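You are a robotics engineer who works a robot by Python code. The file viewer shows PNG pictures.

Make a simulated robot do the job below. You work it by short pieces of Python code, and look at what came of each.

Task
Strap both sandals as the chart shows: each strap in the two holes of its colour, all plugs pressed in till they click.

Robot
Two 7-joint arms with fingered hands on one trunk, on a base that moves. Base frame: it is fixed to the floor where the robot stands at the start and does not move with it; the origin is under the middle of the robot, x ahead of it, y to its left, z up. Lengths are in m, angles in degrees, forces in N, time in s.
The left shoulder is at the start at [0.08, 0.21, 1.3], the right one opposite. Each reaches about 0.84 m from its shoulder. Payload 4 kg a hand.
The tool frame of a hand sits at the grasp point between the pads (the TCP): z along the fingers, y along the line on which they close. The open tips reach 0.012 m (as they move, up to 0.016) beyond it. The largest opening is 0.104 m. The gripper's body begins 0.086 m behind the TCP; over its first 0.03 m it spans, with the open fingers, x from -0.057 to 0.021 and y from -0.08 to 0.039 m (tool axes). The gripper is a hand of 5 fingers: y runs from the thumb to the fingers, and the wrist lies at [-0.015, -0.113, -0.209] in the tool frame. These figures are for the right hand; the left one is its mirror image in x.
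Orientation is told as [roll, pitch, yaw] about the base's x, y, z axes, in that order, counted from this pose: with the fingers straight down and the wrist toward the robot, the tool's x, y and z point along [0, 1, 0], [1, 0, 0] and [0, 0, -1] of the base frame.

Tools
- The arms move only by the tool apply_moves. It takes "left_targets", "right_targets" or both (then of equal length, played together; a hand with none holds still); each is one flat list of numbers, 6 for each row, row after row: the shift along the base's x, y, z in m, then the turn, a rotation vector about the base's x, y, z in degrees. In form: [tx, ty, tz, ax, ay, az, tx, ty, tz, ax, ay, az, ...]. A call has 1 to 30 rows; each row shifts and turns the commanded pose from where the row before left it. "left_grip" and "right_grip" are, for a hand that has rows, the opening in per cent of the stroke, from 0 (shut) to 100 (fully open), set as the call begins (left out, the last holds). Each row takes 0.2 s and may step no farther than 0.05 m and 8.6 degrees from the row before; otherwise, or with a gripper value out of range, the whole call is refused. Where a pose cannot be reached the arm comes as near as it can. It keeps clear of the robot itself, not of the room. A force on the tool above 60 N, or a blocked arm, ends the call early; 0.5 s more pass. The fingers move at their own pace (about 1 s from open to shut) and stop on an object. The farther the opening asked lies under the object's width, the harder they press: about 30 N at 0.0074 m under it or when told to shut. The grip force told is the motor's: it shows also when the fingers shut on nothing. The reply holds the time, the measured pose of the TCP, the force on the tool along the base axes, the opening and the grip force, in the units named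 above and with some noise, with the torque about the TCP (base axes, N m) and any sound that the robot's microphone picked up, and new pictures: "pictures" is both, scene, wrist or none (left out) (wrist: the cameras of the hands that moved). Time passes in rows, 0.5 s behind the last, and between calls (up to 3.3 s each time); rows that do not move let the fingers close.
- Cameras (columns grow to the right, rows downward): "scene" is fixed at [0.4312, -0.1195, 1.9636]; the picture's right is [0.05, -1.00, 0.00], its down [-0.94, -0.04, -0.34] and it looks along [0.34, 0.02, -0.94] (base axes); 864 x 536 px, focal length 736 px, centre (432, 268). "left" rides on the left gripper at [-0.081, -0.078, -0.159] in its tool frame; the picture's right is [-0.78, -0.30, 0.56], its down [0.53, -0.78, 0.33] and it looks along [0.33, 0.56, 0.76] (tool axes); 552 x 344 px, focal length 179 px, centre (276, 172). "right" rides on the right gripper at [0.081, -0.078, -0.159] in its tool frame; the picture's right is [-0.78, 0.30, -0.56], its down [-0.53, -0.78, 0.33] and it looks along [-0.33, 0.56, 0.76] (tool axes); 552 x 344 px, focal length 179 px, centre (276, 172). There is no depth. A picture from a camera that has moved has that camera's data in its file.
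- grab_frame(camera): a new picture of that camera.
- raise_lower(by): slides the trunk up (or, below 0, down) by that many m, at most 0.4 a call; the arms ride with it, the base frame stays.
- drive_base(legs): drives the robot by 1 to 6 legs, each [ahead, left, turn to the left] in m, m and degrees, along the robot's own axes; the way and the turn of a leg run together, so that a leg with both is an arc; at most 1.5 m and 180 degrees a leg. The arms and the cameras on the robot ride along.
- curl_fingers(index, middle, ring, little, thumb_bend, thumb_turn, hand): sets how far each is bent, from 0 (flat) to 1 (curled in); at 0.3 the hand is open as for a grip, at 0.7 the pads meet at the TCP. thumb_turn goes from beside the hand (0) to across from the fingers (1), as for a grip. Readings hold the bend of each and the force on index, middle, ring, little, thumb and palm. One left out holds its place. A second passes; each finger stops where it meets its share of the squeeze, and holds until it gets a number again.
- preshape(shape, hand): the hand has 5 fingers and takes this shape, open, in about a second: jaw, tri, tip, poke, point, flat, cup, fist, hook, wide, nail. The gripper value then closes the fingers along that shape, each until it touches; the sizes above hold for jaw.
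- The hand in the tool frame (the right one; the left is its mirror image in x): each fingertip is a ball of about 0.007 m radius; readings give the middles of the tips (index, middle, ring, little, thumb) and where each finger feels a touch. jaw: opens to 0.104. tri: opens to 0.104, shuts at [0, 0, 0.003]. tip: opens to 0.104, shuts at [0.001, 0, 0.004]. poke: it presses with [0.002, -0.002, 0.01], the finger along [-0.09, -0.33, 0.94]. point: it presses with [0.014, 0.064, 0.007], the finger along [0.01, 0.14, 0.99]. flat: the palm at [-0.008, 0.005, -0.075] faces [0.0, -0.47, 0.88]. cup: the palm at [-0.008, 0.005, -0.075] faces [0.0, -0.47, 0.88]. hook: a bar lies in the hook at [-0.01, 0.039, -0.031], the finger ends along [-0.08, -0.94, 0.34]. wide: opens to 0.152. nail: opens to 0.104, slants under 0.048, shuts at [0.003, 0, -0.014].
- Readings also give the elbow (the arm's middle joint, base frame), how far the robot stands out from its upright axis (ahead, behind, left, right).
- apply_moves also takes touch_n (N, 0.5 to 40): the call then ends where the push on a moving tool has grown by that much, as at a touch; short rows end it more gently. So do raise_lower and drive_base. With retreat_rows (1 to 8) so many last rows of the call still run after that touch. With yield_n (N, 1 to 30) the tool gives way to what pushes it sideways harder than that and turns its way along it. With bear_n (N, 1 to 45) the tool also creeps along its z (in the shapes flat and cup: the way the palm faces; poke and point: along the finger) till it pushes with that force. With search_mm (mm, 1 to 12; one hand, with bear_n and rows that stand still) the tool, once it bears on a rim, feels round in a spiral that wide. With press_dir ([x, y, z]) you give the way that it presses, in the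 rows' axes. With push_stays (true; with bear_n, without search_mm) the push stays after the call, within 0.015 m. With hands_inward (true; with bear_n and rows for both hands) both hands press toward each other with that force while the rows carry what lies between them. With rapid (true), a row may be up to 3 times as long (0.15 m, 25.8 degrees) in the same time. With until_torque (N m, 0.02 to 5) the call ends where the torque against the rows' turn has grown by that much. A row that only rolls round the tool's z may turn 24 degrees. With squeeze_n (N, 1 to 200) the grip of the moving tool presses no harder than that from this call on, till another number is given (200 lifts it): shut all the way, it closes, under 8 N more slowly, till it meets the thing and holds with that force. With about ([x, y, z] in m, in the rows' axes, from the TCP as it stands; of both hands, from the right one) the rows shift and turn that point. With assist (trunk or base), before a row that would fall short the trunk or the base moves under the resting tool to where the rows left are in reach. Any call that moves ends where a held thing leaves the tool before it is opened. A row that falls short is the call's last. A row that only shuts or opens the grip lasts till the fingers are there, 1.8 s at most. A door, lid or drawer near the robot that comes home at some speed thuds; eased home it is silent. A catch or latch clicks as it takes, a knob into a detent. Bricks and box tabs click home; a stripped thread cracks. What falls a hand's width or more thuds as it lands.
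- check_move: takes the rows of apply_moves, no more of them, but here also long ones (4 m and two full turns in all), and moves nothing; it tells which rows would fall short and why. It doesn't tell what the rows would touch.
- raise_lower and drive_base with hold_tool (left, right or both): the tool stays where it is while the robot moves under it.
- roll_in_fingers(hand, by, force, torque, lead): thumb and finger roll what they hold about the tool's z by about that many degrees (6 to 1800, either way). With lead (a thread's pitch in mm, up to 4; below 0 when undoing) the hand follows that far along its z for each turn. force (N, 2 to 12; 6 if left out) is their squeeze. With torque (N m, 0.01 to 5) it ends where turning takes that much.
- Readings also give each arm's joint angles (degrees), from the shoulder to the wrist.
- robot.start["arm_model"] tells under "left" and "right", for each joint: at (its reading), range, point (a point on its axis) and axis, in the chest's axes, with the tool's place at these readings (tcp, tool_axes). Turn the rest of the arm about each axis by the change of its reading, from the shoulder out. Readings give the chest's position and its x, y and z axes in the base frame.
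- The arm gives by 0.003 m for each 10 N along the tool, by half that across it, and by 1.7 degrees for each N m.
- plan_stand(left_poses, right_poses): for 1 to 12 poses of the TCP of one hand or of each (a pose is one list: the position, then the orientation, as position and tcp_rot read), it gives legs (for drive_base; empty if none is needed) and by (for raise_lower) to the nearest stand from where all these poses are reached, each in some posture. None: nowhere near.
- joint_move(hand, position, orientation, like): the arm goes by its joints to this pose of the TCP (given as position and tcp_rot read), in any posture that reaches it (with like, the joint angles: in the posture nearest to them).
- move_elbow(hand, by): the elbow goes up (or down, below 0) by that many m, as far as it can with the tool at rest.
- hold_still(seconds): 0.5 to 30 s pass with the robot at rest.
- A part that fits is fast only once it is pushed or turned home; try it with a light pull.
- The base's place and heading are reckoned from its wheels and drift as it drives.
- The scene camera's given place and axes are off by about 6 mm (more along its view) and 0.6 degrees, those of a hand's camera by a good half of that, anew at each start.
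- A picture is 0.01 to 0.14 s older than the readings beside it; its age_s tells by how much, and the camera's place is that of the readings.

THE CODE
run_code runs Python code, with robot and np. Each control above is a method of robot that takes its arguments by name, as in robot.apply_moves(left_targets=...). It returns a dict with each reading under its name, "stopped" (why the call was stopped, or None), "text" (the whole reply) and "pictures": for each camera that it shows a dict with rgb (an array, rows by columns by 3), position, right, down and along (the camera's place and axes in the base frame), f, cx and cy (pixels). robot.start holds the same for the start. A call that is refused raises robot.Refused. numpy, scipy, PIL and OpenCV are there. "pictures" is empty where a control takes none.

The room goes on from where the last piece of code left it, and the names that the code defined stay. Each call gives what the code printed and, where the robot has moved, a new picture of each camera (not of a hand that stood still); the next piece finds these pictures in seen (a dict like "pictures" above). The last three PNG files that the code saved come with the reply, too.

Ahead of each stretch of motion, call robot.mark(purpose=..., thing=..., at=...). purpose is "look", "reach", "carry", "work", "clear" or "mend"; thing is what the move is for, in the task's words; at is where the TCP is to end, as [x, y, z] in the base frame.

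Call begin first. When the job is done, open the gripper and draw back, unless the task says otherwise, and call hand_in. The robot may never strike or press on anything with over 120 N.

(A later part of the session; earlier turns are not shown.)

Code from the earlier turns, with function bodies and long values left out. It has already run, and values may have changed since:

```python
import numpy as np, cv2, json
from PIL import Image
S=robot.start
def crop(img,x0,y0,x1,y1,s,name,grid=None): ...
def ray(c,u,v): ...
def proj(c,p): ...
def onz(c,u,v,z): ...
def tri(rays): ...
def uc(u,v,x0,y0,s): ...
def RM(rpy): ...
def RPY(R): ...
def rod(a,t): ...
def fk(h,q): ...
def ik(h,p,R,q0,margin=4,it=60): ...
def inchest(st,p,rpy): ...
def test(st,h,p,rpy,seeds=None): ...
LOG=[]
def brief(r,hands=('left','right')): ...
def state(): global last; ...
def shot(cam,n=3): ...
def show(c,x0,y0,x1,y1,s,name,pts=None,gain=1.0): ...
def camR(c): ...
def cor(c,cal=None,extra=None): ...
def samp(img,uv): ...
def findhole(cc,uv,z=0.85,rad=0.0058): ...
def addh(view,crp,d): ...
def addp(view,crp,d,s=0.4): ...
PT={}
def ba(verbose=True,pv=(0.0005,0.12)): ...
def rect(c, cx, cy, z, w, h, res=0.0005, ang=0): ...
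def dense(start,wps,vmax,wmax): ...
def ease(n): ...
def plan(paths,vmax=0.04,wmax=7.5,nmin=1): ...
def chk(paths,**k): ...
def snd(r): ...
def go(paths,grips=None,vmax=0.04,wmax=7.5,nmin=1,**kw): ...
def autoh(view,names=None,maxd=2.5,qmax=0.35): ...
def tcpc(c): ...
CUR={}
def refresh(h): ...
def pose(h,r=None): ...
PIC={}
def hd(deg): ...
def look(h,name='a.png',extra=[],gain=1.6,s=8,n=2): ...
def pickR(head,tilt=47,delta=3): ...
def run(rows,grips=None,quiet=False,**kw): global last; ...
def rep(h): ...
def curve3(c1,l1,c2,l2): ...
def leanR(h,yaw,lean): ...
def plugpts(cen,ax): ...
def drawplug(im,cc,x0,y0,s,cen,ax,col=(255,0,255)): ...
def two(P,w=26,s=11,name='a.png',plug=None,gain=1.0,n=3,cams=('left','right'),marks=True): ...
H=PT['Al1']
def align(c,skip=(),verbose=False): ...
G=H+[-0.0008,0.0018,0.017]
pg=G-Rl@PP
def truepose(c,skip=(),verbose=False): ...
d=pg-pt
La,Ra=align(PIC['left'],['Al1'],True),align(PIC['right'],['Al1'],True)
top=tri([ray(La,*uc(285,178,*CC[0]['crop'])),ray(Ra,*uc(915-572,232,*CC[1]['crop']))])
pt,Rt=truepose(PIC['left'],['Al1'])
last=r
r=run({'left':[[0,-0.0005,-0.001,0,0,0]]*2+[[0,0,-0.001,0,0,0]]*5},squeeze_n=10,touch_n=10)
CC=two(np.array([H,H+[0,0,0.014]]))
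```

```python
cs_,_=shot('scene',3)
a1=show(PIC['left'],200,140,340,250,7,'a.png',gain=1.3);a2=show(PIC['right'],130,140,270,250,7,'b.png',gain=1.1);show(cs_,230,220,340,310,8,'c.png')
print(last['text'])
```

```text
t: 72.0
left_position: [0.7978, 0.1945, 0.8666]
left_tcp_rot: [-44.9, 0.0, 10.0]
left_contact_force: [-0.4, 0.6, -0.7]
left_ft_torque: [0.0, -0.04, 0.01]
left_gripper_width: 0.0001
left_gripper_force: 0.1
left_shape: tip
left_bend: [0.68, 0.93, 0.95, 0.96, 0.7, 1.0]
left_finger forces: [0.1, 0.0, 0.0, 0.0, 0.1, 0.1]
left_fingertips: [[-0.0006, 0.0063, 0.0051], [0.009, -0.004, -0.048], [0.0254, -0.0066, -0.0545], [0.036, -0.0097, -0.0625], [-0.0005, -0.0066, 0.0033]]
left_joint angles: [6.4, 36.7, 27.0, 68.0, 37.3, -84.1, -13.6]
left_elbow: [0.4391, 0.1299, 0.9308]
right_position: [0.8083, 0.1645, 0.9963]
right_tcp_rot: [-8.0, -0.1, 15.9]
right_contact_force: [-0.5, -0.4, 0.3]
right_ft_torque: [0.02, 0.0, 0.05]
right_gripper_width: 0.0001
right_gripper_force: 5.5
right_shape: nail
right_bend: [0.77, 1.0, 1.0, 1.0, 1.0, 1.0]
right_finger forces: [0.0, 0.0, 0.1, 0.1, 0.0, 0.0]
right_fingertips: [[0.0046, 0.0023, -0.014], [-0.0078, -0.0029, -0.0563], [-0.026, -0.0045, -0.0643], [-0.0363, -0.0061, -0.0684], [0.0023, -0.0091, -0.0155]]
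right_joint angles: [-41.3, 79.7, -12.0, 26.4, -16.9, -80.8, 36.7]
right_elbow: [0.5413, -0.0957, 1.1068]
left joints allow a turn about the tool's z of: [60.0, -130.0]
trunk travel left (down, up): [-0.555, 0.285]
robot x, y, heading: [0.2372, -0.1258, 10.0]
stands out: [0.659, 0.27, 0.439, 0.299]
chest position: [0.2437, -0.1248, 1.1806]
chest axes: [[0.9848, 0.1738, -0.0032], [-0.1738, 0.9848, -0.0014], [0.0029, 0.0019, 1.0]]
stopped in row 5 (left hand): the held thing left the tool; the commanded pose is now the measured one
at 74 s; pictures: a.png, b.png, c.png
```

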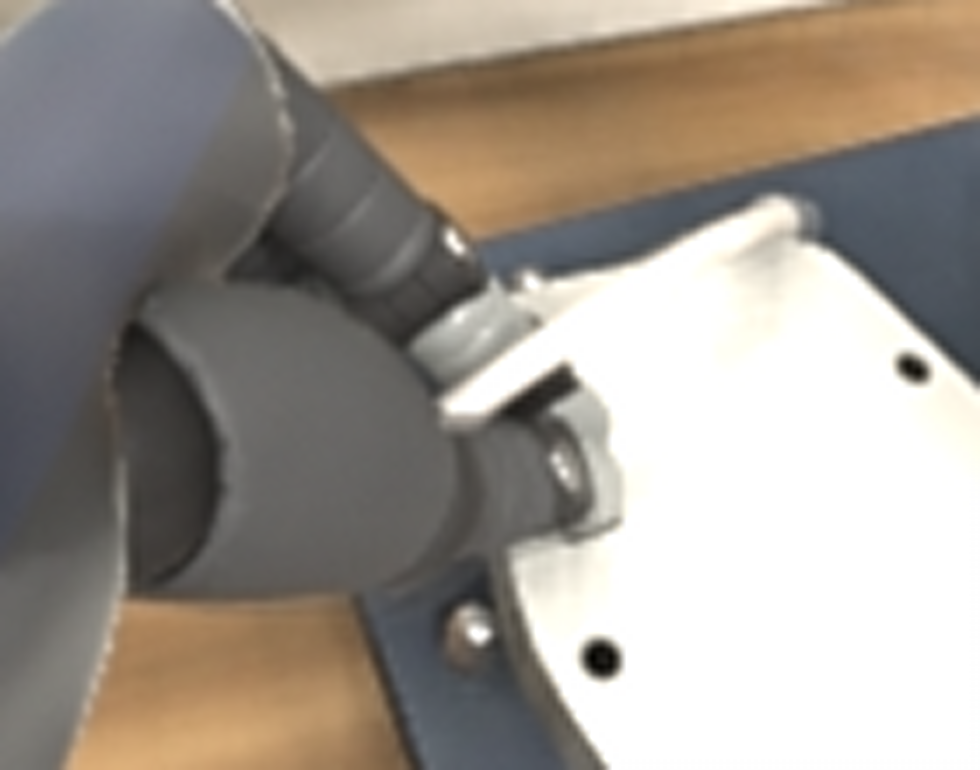

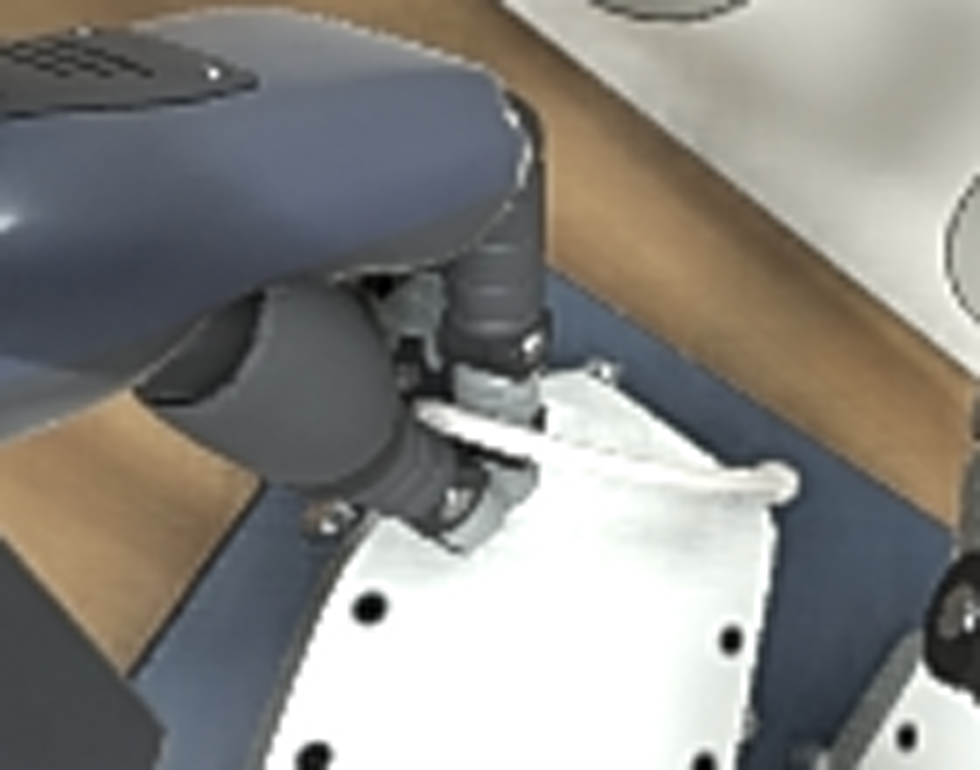

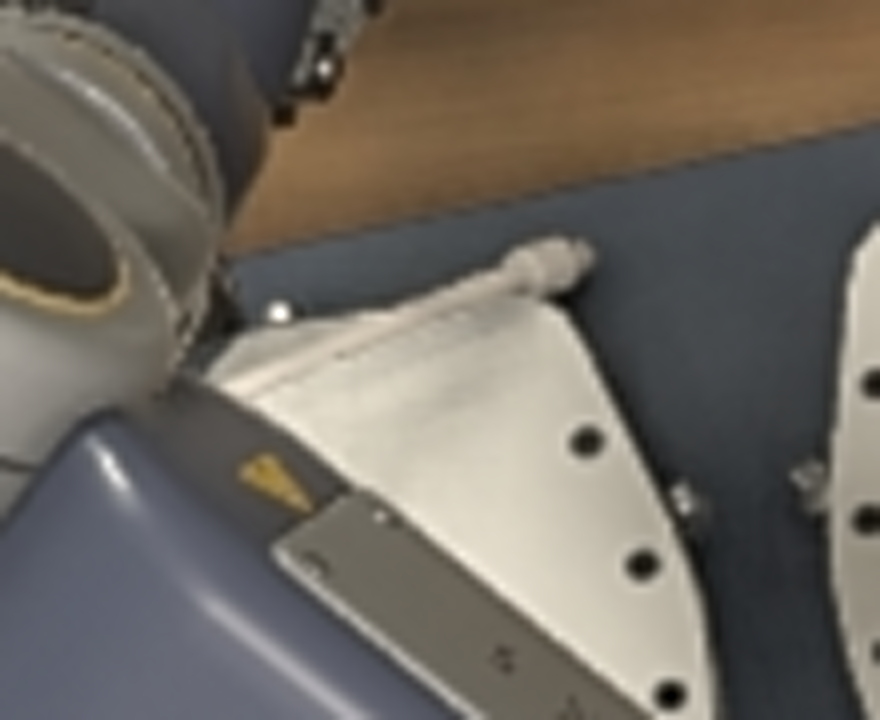

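```python
La,Ra,Sa=align(PIC['left'],['Al1']),align(PIC['right'],['Al1']),cor(cs_)
A_=tri([ray(La,*uc(787,214,200,140,7)),ray(Ra,*uc(779,482,130,140,7)),ray(Sa,*uc(548,266,230,220,8))]);print('A collar',A_)
l1=[uc(*p,230,220,8) for p in[(510,274),(440,299),(370,328),(300,357),(235,385)]]
l2=[uc(*p,130,140,7) for p in[(779,482),(720,485),(650,473),(580,455),(520,440),(470,425),(420,408)]]
print(curve3(Sa,l1,Ra,l2))
l3=[uc(*p,200,140,7) for p in[(760,218),(700,250),(640,283),(570,325),(510,368),(470,397),(448,412)]]
Q=curve3(La,l3,Ra,l2);print(Q,np.linalg.norm(np.diff(np.vstack([A_[0],Q]),axis=0),axis=1).sum())
pt,Rt=truepose(PIC['left'],['Al1']);print((Q-pt)@Rt)
print([ (l['t'],[k for k in l if k not in S]) for l in LOG[-4:]])
```

```text
A collar (array([0.8553, 0.1346, 0.8469]), [0.0009, 0.0012, 0.0005])
[[0.85   0.14   0.8545]
 [0.838  0.1495 0.8703]
 [0.8262 0.159  0.8842]
 [0.8165 0.1696 0.8926]
 [0.8084 0.1802 0.897 ]]
[[0.8316 0.1548 0.8767]
 [0.8144 0.1732 0.8911]
 [0.8059 0.1853 0.8952]
 [0.7986 0.1967 0.8959]
 [0.7957 0.2046 0.8901]
 [0.7944 0.2097 0.8848]
 [0.7937 0.2126 0.8821]] 0.12273889304677399
[[-0.0409  0.0274  0.0239]
 [-0.0362  0.0137 -0.0013]
 [-0.0296  0.0074 -0.0136]
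 [-0.0212  0.0023 -0.023 ]
 [-0.0113  0.0007 -0.0247]
 [-0.0038  0.0004 -0.0247]
 [ 0.0002  0.0001 -0.0249]]
[(68.2, []), (68.6, []), (70.1, []), (72.0, ['stopped in row 5 (left hand)'])]
at 74 s; pictures: none, as the robot has not moved
```

```python
p,Rr=pose('left')
robot.mark(purpose='mend',thing='white strap',at=(p+[-0.03,0.07,0.06]).tolist())
r=go({'left':[(p+[-0.006,0,0.003],Rr),(p+[-0.022,-0.004,0.004],Rr)]},vmax=0.006,touch_n=6)
CC=two(np.array([H]),w=60,s=5,marks=False)
```

```text
t75.3 left [0.7743 0.1912 0.8702] [-45.   -0.1  10. ] F [0.4, -0.1, -0.7] w 0.0001 gf 4.8 tips [-2.6, 3.7, 4.5] [0.9, -5.1, 3.8] ff [0.1, 0.3, 0.1, 0.1, 0.0, 0.0] touch None
at 76 s; pictures: scene, left, a.png
```

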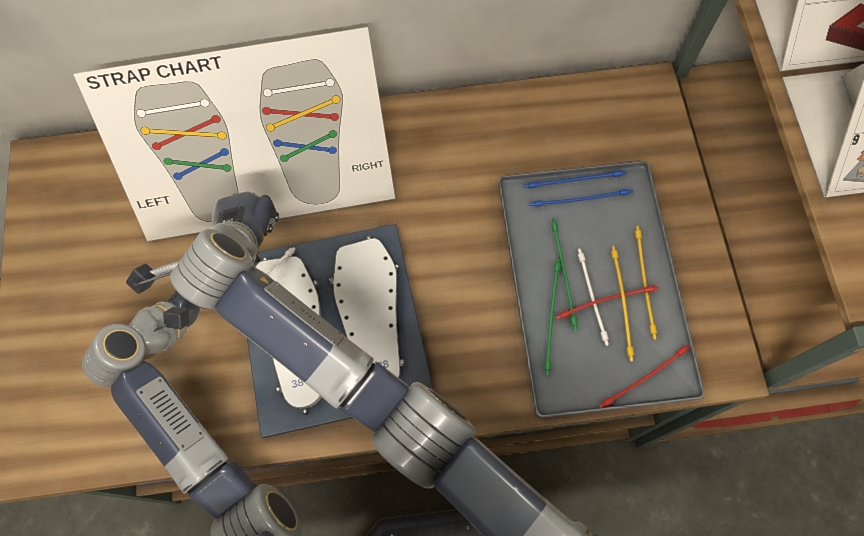

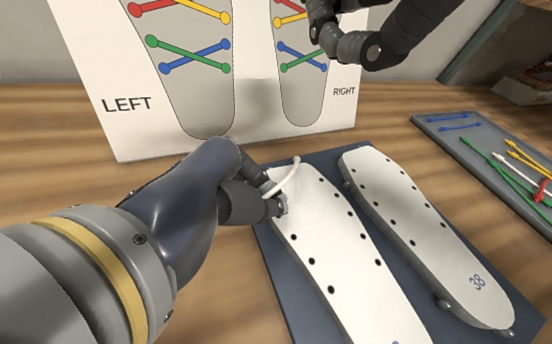

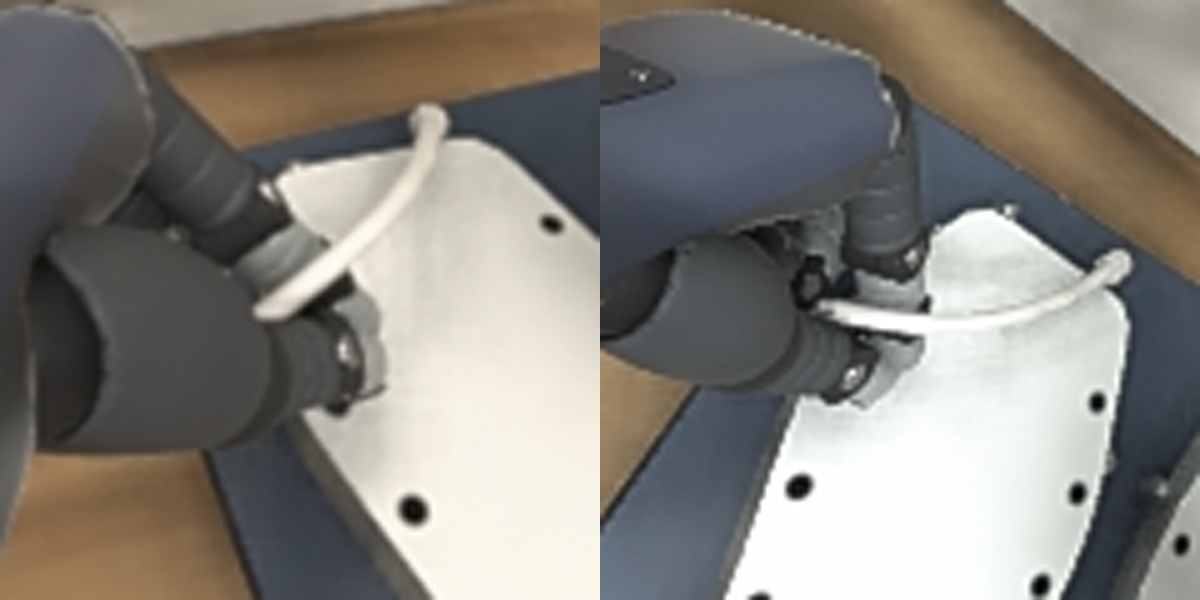

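```python
cs_,_=shot('scene',3)
La,Ra,Sa=align(PIC['left'],['Al1']),align(PIC['right'],['Al1']),cor(cs_)
show(cs_,240,230,320,290,10,'c.png')
cl_,cr_=CC[0]['crop'],CC[1]['crop']
print(tri([ray(La,*uc(429,120,*cl_)),ray(Ra,*uc(1113-600,267,*cr_))]))
l3=[uc(*p,*cl_) for p in[(425,150),(405,195),(375,228),(340,257),(305,283),(265,310)]]
l2=[uc(*p,*cr_) for p in[(513,267),(480,292),(430,311),(380,321),(330,324),(280,322),(245,314),(220,307)]]
Q=curve3(La,l3,Ra,l2);print(Q)
pt,Rt=truepose(PIC['left'],['Al1']);print((Q-pt)@Rt)
show(PIC['right'],140,175,210,235,12,'b.png',gain=1.8)
```

```text
(array([0.8534, 0.1485, 0.852 ]), [0.0, 0.0])
[[0.8706 0.1375 0.8176]
 [0.8048 0.1718 0.8803]
 [0.7914 0.1825 0.8865]
 [0.7805 0.1929 0.8925]
 [0.7741 0.2008 0.8935]
 [0.7703 0.2086 0.8904]]
[[-0.0134  0.0857  0.0846]
 [-0.0257  0.027   0.0081]
 [-0.021   0.0157 -0.0053]
 [-0.0166  0.0067 -0.0182]
 [-0.011   0.0018 -0.0252]
 [-0.0029 -0.0005 -0.0288]]
at 76 s; pictures: c.png, b.png
```

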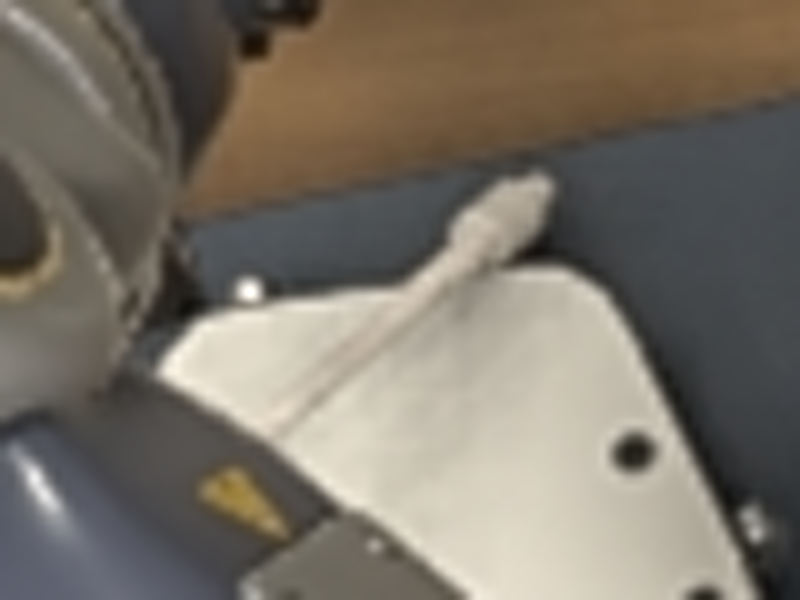

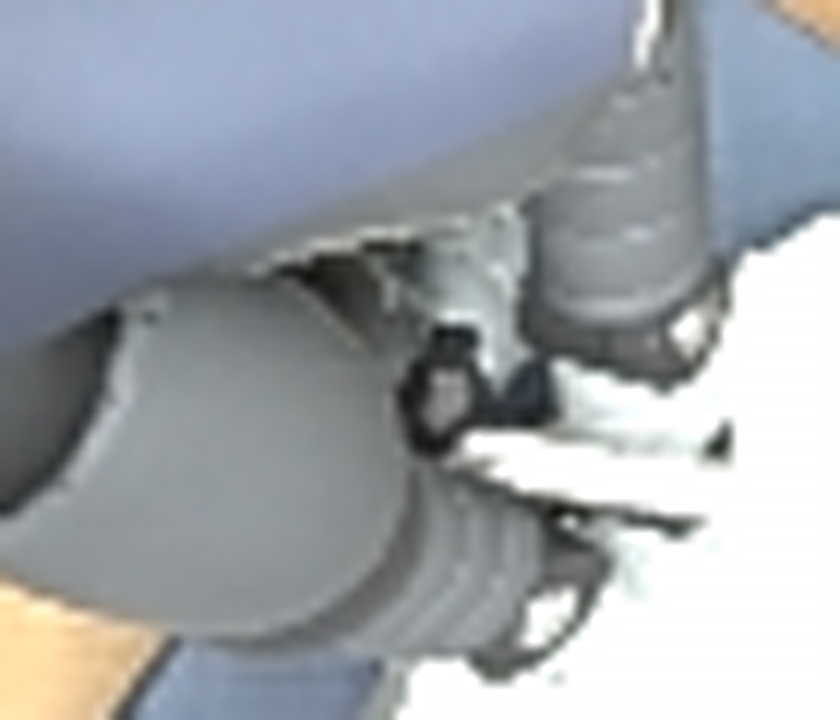

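```python
p,Rr=pose('left')
r=go({'left':[(p+[-0.004,0,0.02],Rr),(p+[-0.02,-0.004,0.04],Rr)]},vmax=0.006)
CC=two(np.array([PT['Ar1']]),w=70,s=4,marks=True)
```

```text
t78.0 left [0.7563 0.1863 0.9091] [-45.   -0.1  10. ] F [0.0, -0.6, -0.2] w 0.0001 gf 4.6 tips [-2.6, 3.7, 4.5] [0.9, -5.1, 3.8] ff [0.0, 0.4, 0.0, 0.1, 0.0, 0.0] touch [None, [9.7, -0.8, -31.8], None, None, None]
at 79 s; pictures: scene, left, a.png
```

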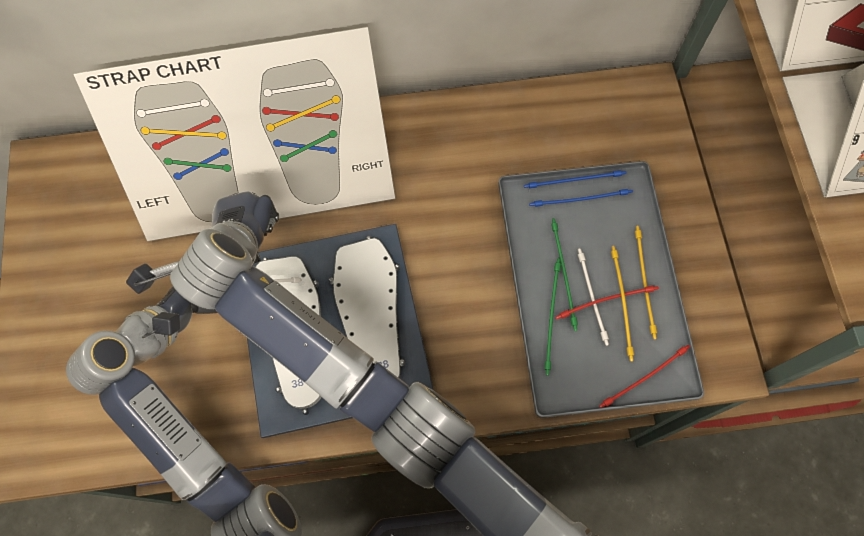

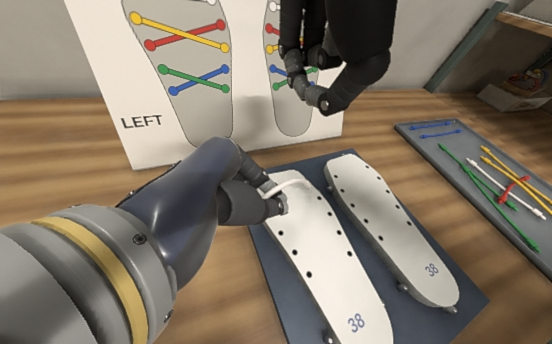

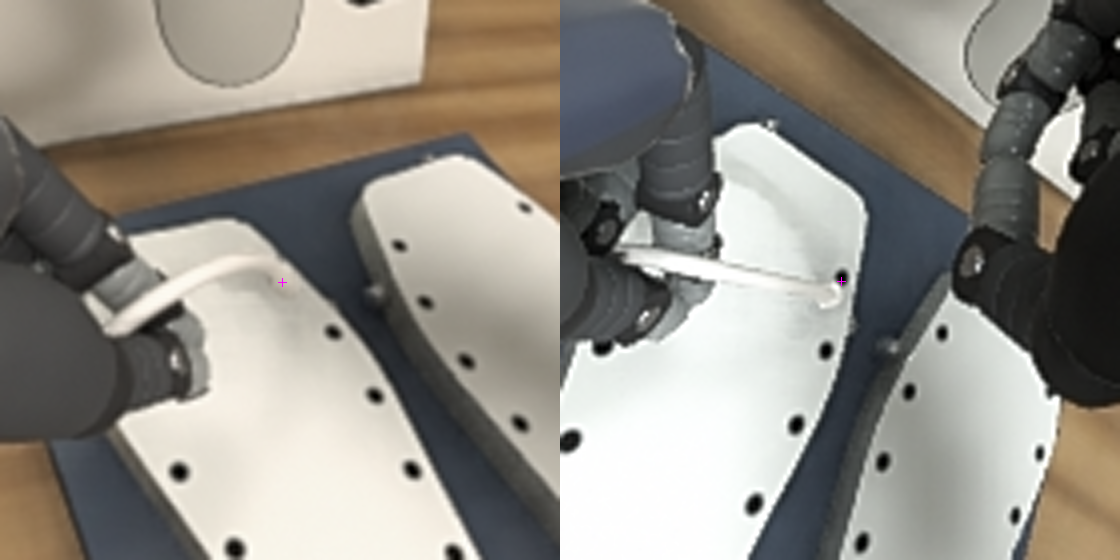

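```python
def multi(P,cams=('left','right','scene'),w=20,s=12,name='a.png',plug=None,n=3,skip=(),stretch=None,marks=True,fresh=True):
    ims=[];out={}
    for h in cams:
        if fresh:
            c,_=shot(h,n);PIC[h]=c
            if h!='scene':CUR[h]=tcpc(c)
        c=PIC[h];cc=align(c,skip) if h!='scene' else cor(c);out[h]=cc
        u=proj(cc,np.atleast_2d(P)[0]);x0,y0=max(0,int(u[0])-w),max(0,int(u[1])-w);cc['crop']=(x0,y0,s);cc['off']=len(ims)*2*w*s
        d=dict(c)
        if stretch: d['rgb']=np.clip((c['rgb']-stretch[0])*255/(stretch[1]-stretch[0]),0,255)
        im=np.zeros((2*w*s,2*w*s,3),np.uint8);q=show(d,x0,y0,x0+2*w,y0+2*w,s,None,proj(cc,P) if marks else None);im[:q.shape[0],:q.shape[1]]=q
        if plug is not None: drawplug(im,cc,x0,y0,s,*plug)
        ims.append(im)
    Image.fromarray(np.hstack(ims)).save(name);return out
def T3(M,**uv):
    return tri([ray(M[h],*uc(p[0]-M[h]['off'],p[1],*M[h]['crop'])) for h,p in uv.items()])
M=multi(np.array([PT['Ar1']+[-0.008,0.004,0.015],PT['Ar1']]),skip=['Ar1'],stretch=(120,255))
```

```text
at 79 s; pictures: a.png
```

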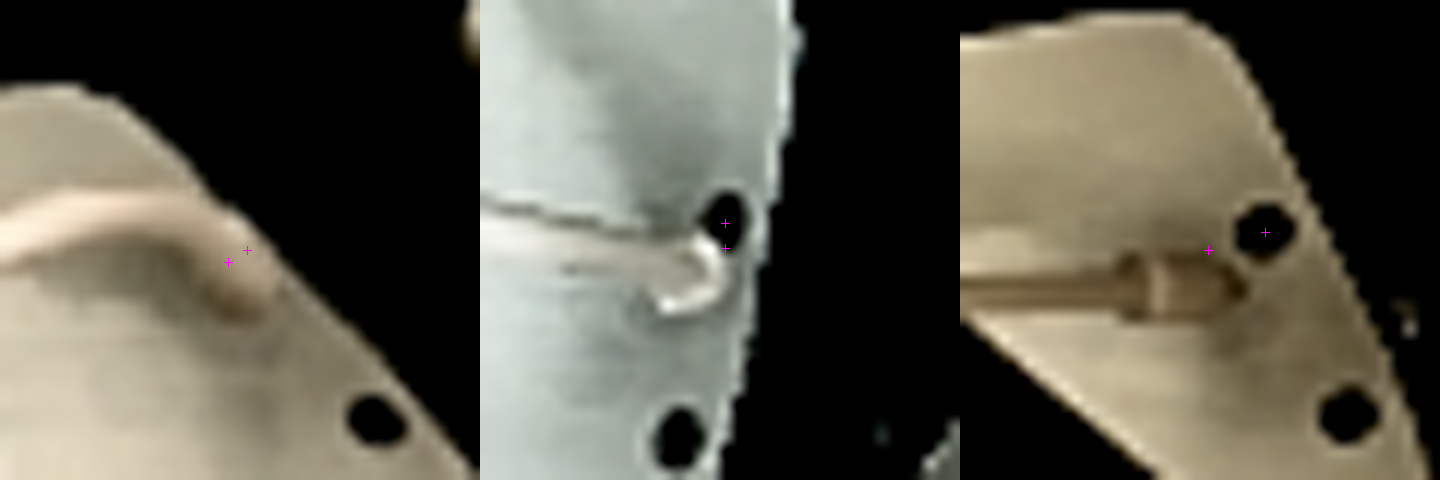

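```python
H=PT['Ar1']
t=T3(M,right=(688,276),scene=(1140,288));print(t,t[0]-H)
t2=T3(M,right=(684,274),scene=(1241,289));print(t2,t2[0]-H)
t3=T3(M,left=(236,312),scene=(1241,289));print(t3,t3[0]-H)
t4=T3(M,left=(238,243),scene=(1140,288));print(t4,t4[0]-H)
ax=t3[0]-t[0];print(np.linalg.norm(ax),ax/np.linalg.norm(ax))
```

```text
(array([0.7988, 0.1308, 0.8762]), [0.0001, 0.0001]) [-0.0173  0.01    0.0252]
(array([0.8064, 0.1224, 0.8543]), [0.0004, 0.0004]) [-0.0097  0.0015  0.0033]
(array([0.8071, 0.1226, 0.8531]), [0.0001, 0.0001]) [-0.009   0.0018  0.0021]
(array([0.7997, 0.1311, 0.8779]), [0.0014, 0.0014]) [-0.0164  0.0103  0.0269]
0.025855501345899642 [ 0.3204 -0.317  -0.8927]
at 79 s; pictures: none, as the robot has not moved
```

```python
p,Rr=pose('left')
robot.mark(purpose='carry',thing='white strap',at=(p+[0.012,-0.005,0.0]).tolist())
r=go({'left':[(p+[0.002,0,0.006],Rr),(p+[0.010,-0.003,0.007],Rr)]},vmax=0.004)
M=multi(np.array([H+[0,0,0.008],H]),skip=['Ar1'],stretch=(120,255))
```

```text
t80.2 left [0.7653 0.1826 0.9172] [-45.   -0.1  10. ] F [0.8, -0.6, 0.6] w 0.0001 gf 4.6 tips [-2.6, 3.7, 4.5] [0.9, -5.1, 3.8] ff [0.1, 0.4, 0.0, 0.1, 0.0, 0.0] touch [None, [11.3, -1.7, -32.5], None, None, None]
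at 81 s; pictures: scene, left, a.png
```

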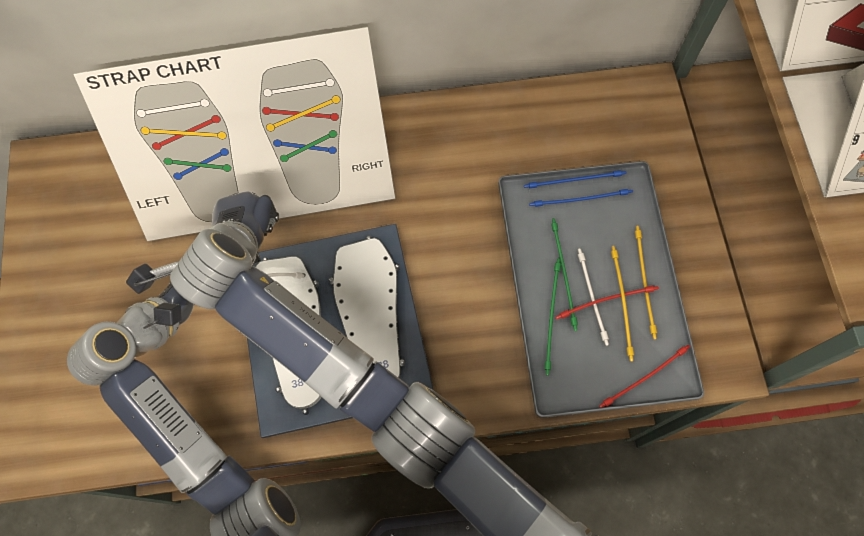

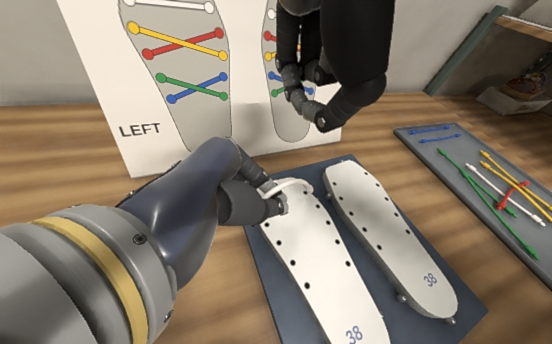

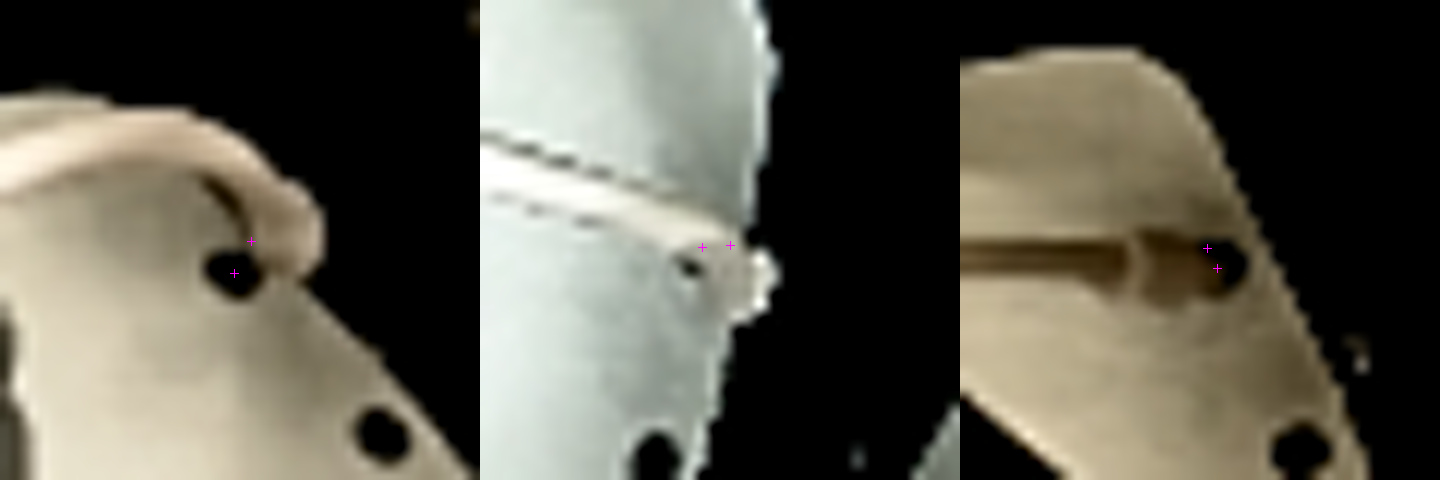

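```python
t=T3(M,right=(738,280),scene=(1120,264),left=(284,213));print(t,t[0]-H)
t2=T3(M,left=(281,248),scene=(1177,271));print(t2,t2[0]-H)
t3=T3(M,left=(272,275),scene=(1214,278));print(t3,t3[0]-H)
ax=t3[0]-t[0];ax/=np.linalg.norm(ax);print(ax)
M=multi(np.array([H+[0,0,0.008],H]),skip=['Ar1'],stretch=(60,255),plug=(t[0]+0.007*ax,ax),fresh=False,marks=False)
```

```text
(array([0.8051, 0.1268, 0.8827]), [0.0004, 0.0001, 0.0003]) [-0.011   0.0059  0.0317]
(array([0.8088, 0.122 , 0.8695]), [0.0003, 0.0003]) [-0.0073  0.0012  0.0185]
(array([0.8115, 0.1192, 0.8588]), [0.0005, 0.0005]) [-0.0046 -0.0016  0.0078]
[ 0.2487 -0.2912 -0.9237]
at 81 s; pictures: a.png
```

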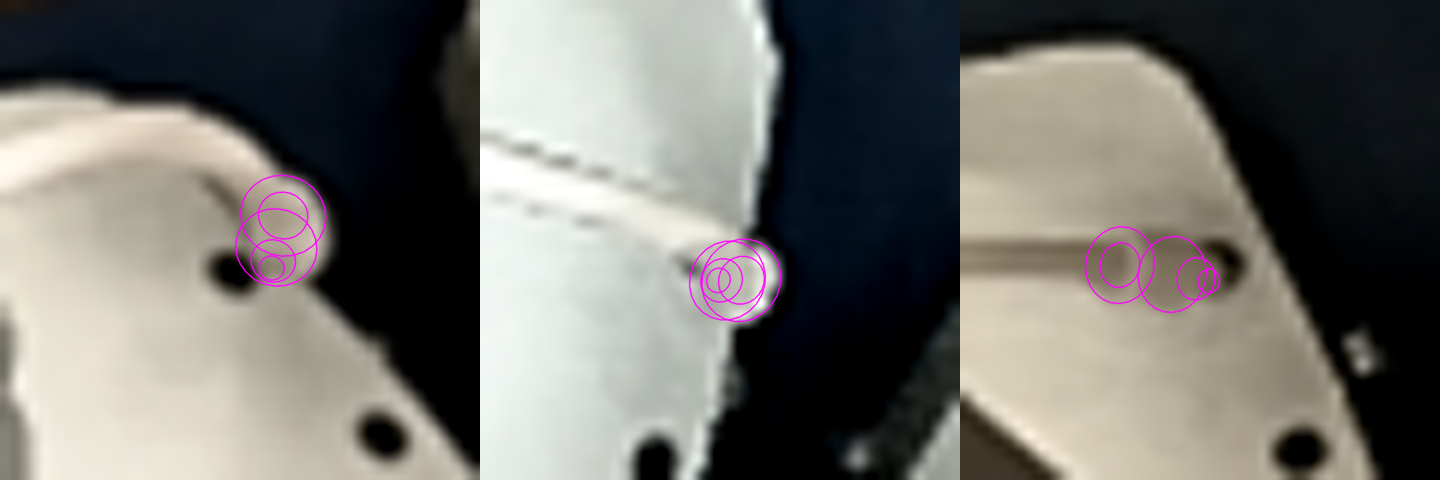

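```python
rows=[[0.003,0.001,-0.002],[0.0016,0.0005,-0.003],[0,0,-0.002],[0,0,-0.002],[0.0005,-0.0005,-0.003],[0.002,-0.002,-0.004],[0.003,-0.0035,-0.003],[0.003,-0.0035,-0.002]]
r=run({'left':[list(x)+[0,0,0] for x in rows]})
M=multi(np.array([H+[0,0,0.02],H]),skip=['Ar1'],stretch=(80,255))
```

```text
t82.6 left [0.7777 0.1753 0.8969] [-45.   0.  10.] F [0.8, 0.5, -0.2] w 0.0001 gf 5.0 tips [-2.6, 3.7, 4.5] [0.9, -5.1, 3.8] ff [0.0, 0.2, 0.1, 0.0, 0.0, 0.1] touch None
at 83 s; pictures: scene, left, a.png
```

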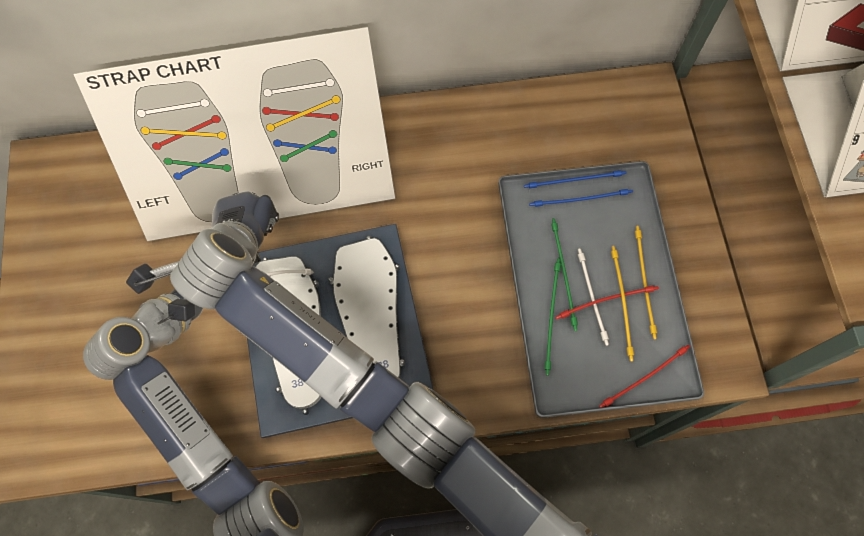

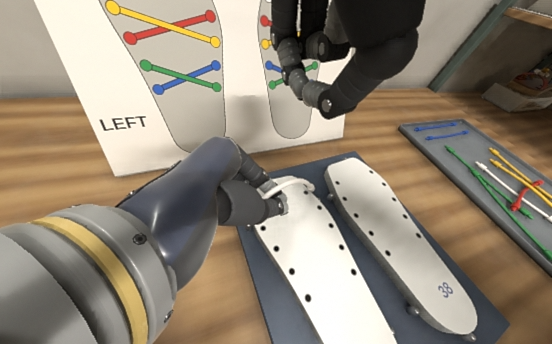

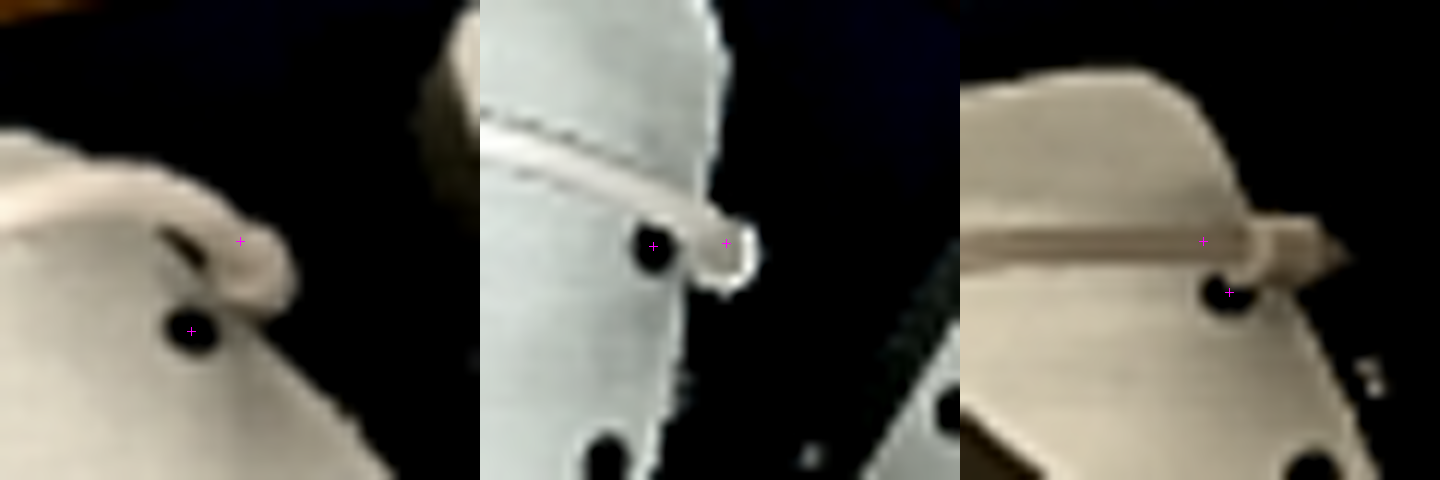

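```python
p,Rr=pose('left');pr_,Rr_=pose('right')
NL={'right':np.array([0.002,-0.002,-0.007]),'left':np.array([-0.002,-0.002,-0.007])}
Rg=leanR('right',42,0)
G=H+[-0.007,0.007,0.030]
robot.mark(purpose='mend',thing='white strap plug',at=(G-Rg@NL['right']).tolist())
paths={'left':[(p+[-0.001,0.001,0.016],Rr),(np.array([0.7693,0.1836,0.9175]),Rr)],'right':[(np.array([0.81,0.135,0.965]),leanR('right',30,-3)),(G-Rg@NL['right']+[0,0,0.04],Rg)]}
r=go(paths,{'right':19},vmax=0.015,wmax=5)
M=multi(np.array([H+[-0.004,0.004,0.022],H]),skip=['Ar1'],stretch=(60,255),w=24,s=10)
```

```text
t84.8 left [0.7698 0.1832 0.9173] [-45.  -0.  10.] F [0.2, 0.1, 0.0] w 0.0001 gf 4.4 tips [-2.6, 3.7, 4.5] [0.9, -5.1, 3.8] ff [0.0, 0.2, 0.0, 0.0, 0.1, 0.0] touch None
t84.8 right [0.8097 0.1268 0.9131] [ 0.3  0.1 41.9] F [0.4, -0.4, -0.3] w 0.0203 gf 0.1 tips [3.3, 17.4, -14.3] [1.8, -17.9, -14.5] ff [0.0, 0.0, 0.0, 0.0, 0.0, 0.0] touch None
at 85 s; pictures: scene, right, left, a.png
```

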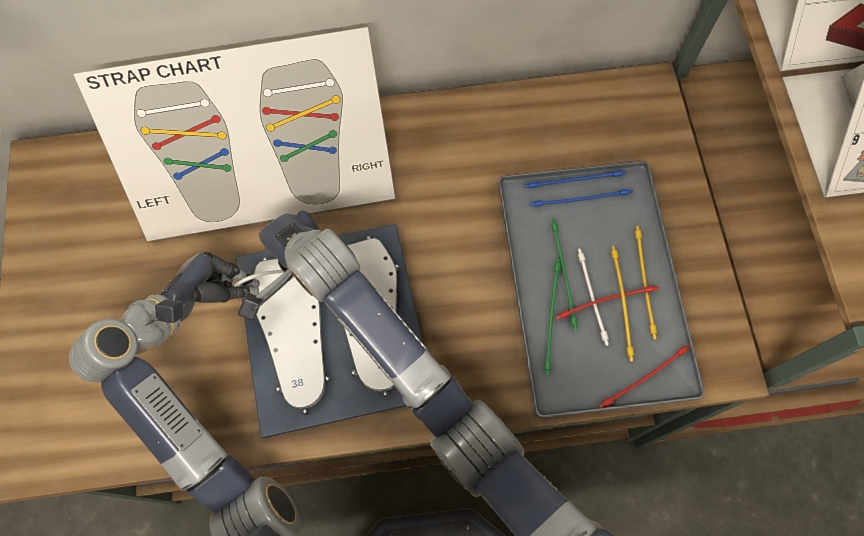

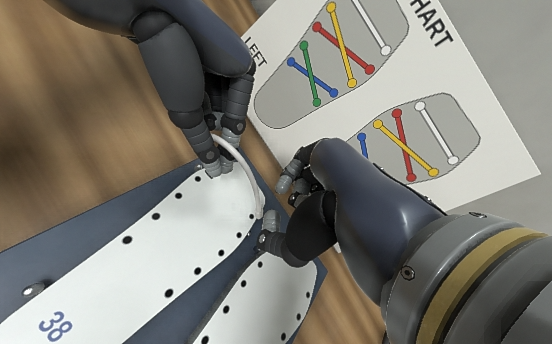

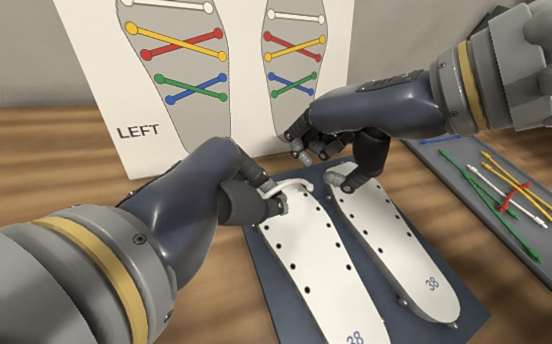

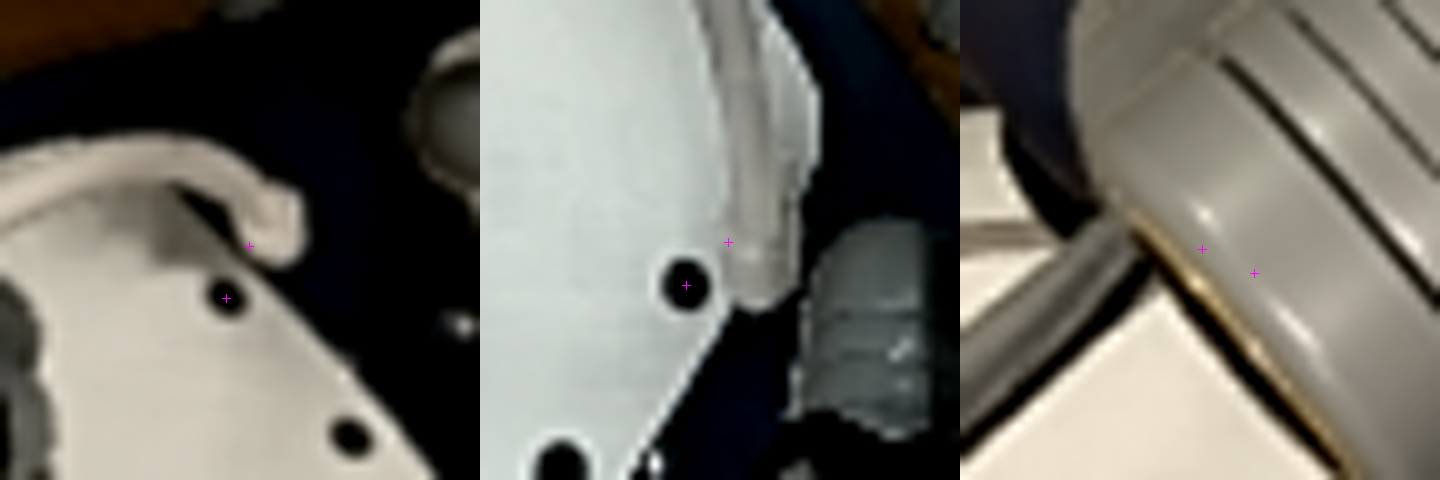

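```python
t=T3(M,left=(269,213),right=(765,250));print(t,t[0]-H)
t2=T3(M,left=(272,237),right=(761,278));print(t2,t2[0]-H)
ax=t2[0]-t[0];print(np.linalg.norm(ax),ax/np.linalg.norm(ax))
ax=np.array([0.29,-0.33,-0.9]);ax/=np.linalg.norm(ax)
M=multi(np.array([t[0]]),cams=('left','right'),skip=['Ar1'],stretch=(40,240),plug=(t[0]+0.007*ax,ax),fresh=False,marks=False,w=18,s=16)
```

```text
(array([0.8145, 0.1223, 0.8773]), [0.0005, 0.0005]) [-0.0016  0.0015  0.0263]
(array([0.8165, 0.1188, 0.8689]), [0.0003, 0.0003]) [ 0.0004 -0.002   0.0178]
0.009328990696403222 [ 0.2109 -0.3789 -0.9011]
at 85 s; pictures: a.png
```

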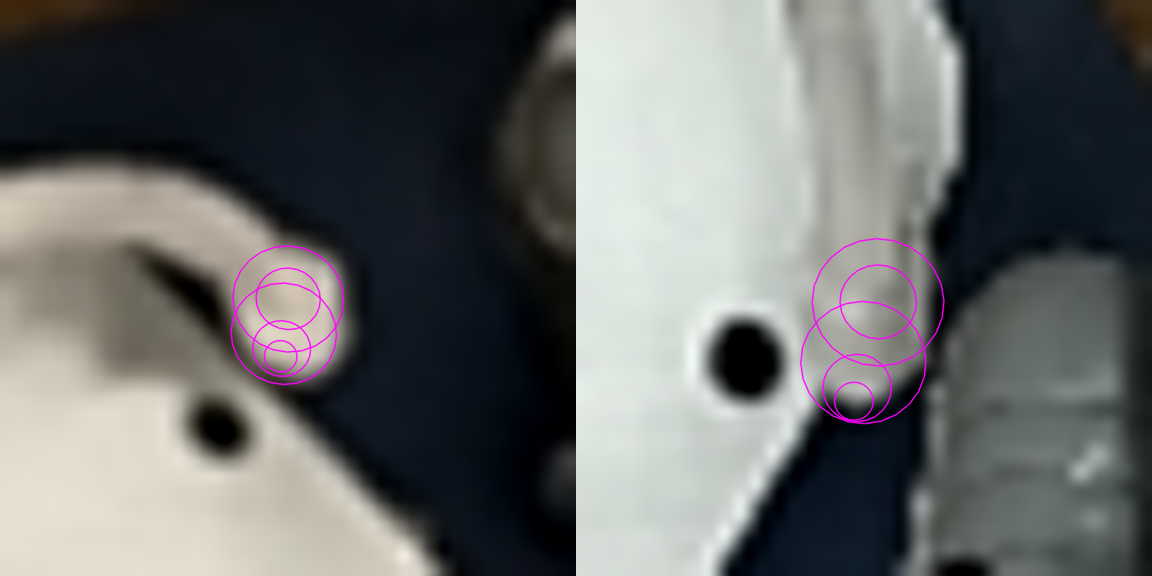

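```python
t2=T3(M,left=(289,326),right=(861,340));print(t2,t2[0]-H)
cen=t2[0]-0.007*ax;print('top',cen-0.007*ax-H,'tip',cen+0.017*ax-H)
M=multi(np.array([cen]),cams=('left','right'),skip=['Ar1'],stretch=(100,220),plug=(cen,ax),fresh=False,marks=False,w=18,s=16)
im1=np.array(Image.open('a.png'))
M=multi(np.array([cen]),cams=('left','right'),skip=['Ar1'],stretch=(100,220),fresh=False,marks=False,w=18,s=16)
Image.fromarray(np.vstack([im1[100:480],np.array(Image.open('a.png'))[100:480]])).save('a.png')
```

```text
(array([0.8157, 0.1198, 0.8706]), [0.0, 0.0]) [-0.0004 -0.0011  0.0195]
top [-0.0044  0.0035  0.0321] tip [ 0.0025 -0.0044  0.0106]
at 85 s; pictures: a.png
```

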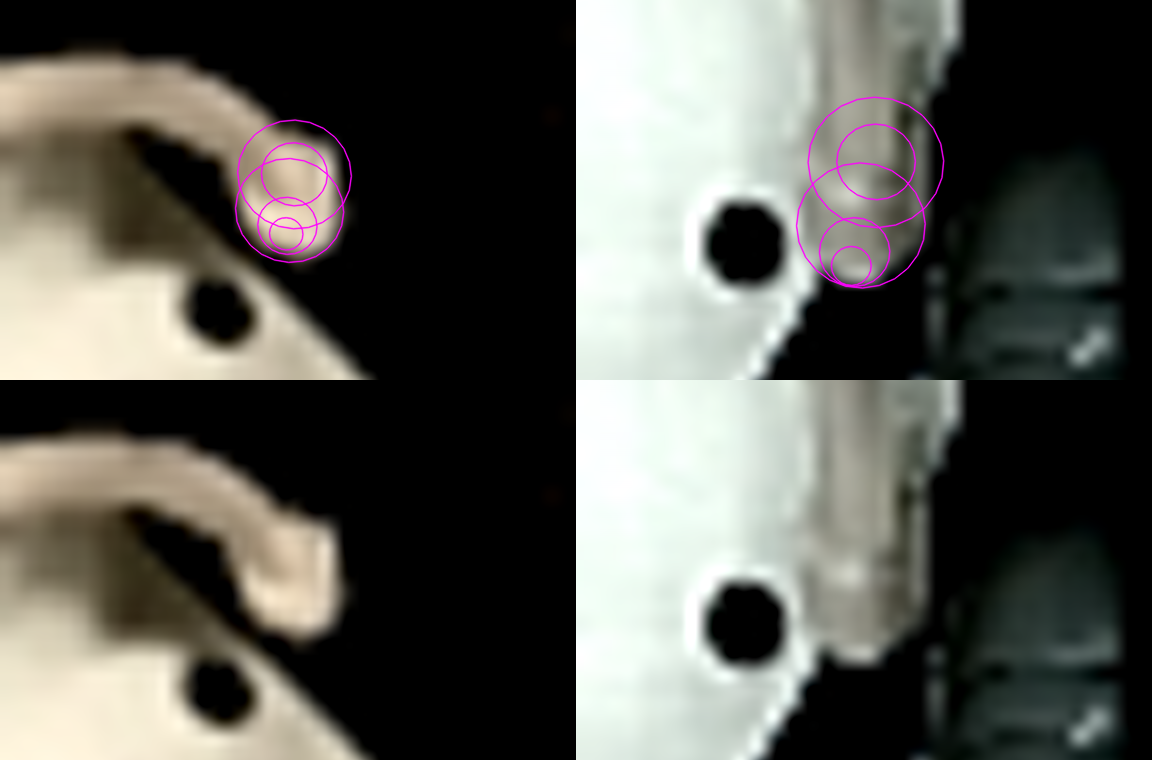

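```python
def goto(h,target,Rt,skip=(),via=[],**kw):
    # target in the frame of the holes; corrected by the last registered view
    pt,Rr=truepose(PIC[h],skip);off=pose(h)[0]-pt
    return go({h:[(v+off,R_) for v,R_ in via]+[(target+off,Rt)]},**kw)
def err(h,target,skip=()):
    e=target-truepose(PIC[h],skip)[0];print('left to go (mm)',(e*1000).round(1));return e
G=H+[-0.0033,0.0022,0.0288];pg=G-Rg@NL['right']
robot.mark(purpose='reach',thing='white strap plug',at=pg.tolist())
r=goto('right',pg,Rg,['Ar1'],vmax=0.01)
M=multi(np.array([G]),cams=('left','right'),skip=['Ar1'],stretch=(20,220),plug=(cen,ax),w=24,s=12)
e=err('right',pg,['Ar1'])
```

```text
t86.4 right [0.8179 0.1239 0.8734] [-0.1 -0.3 41.7] F [0.4, 0.5, -0.2] w 0.0203 gf 0.1 tips [3.3, 17.4, -14.3] [1.8, -17.9, -14.5] ff [0.0, 0.1, 0.1, 0.0, 0.0, 0.0] touch None
left to go (mm) [-1.8  0.2 -0.2]
at 86 s; pictures: scene, right, a.png
```

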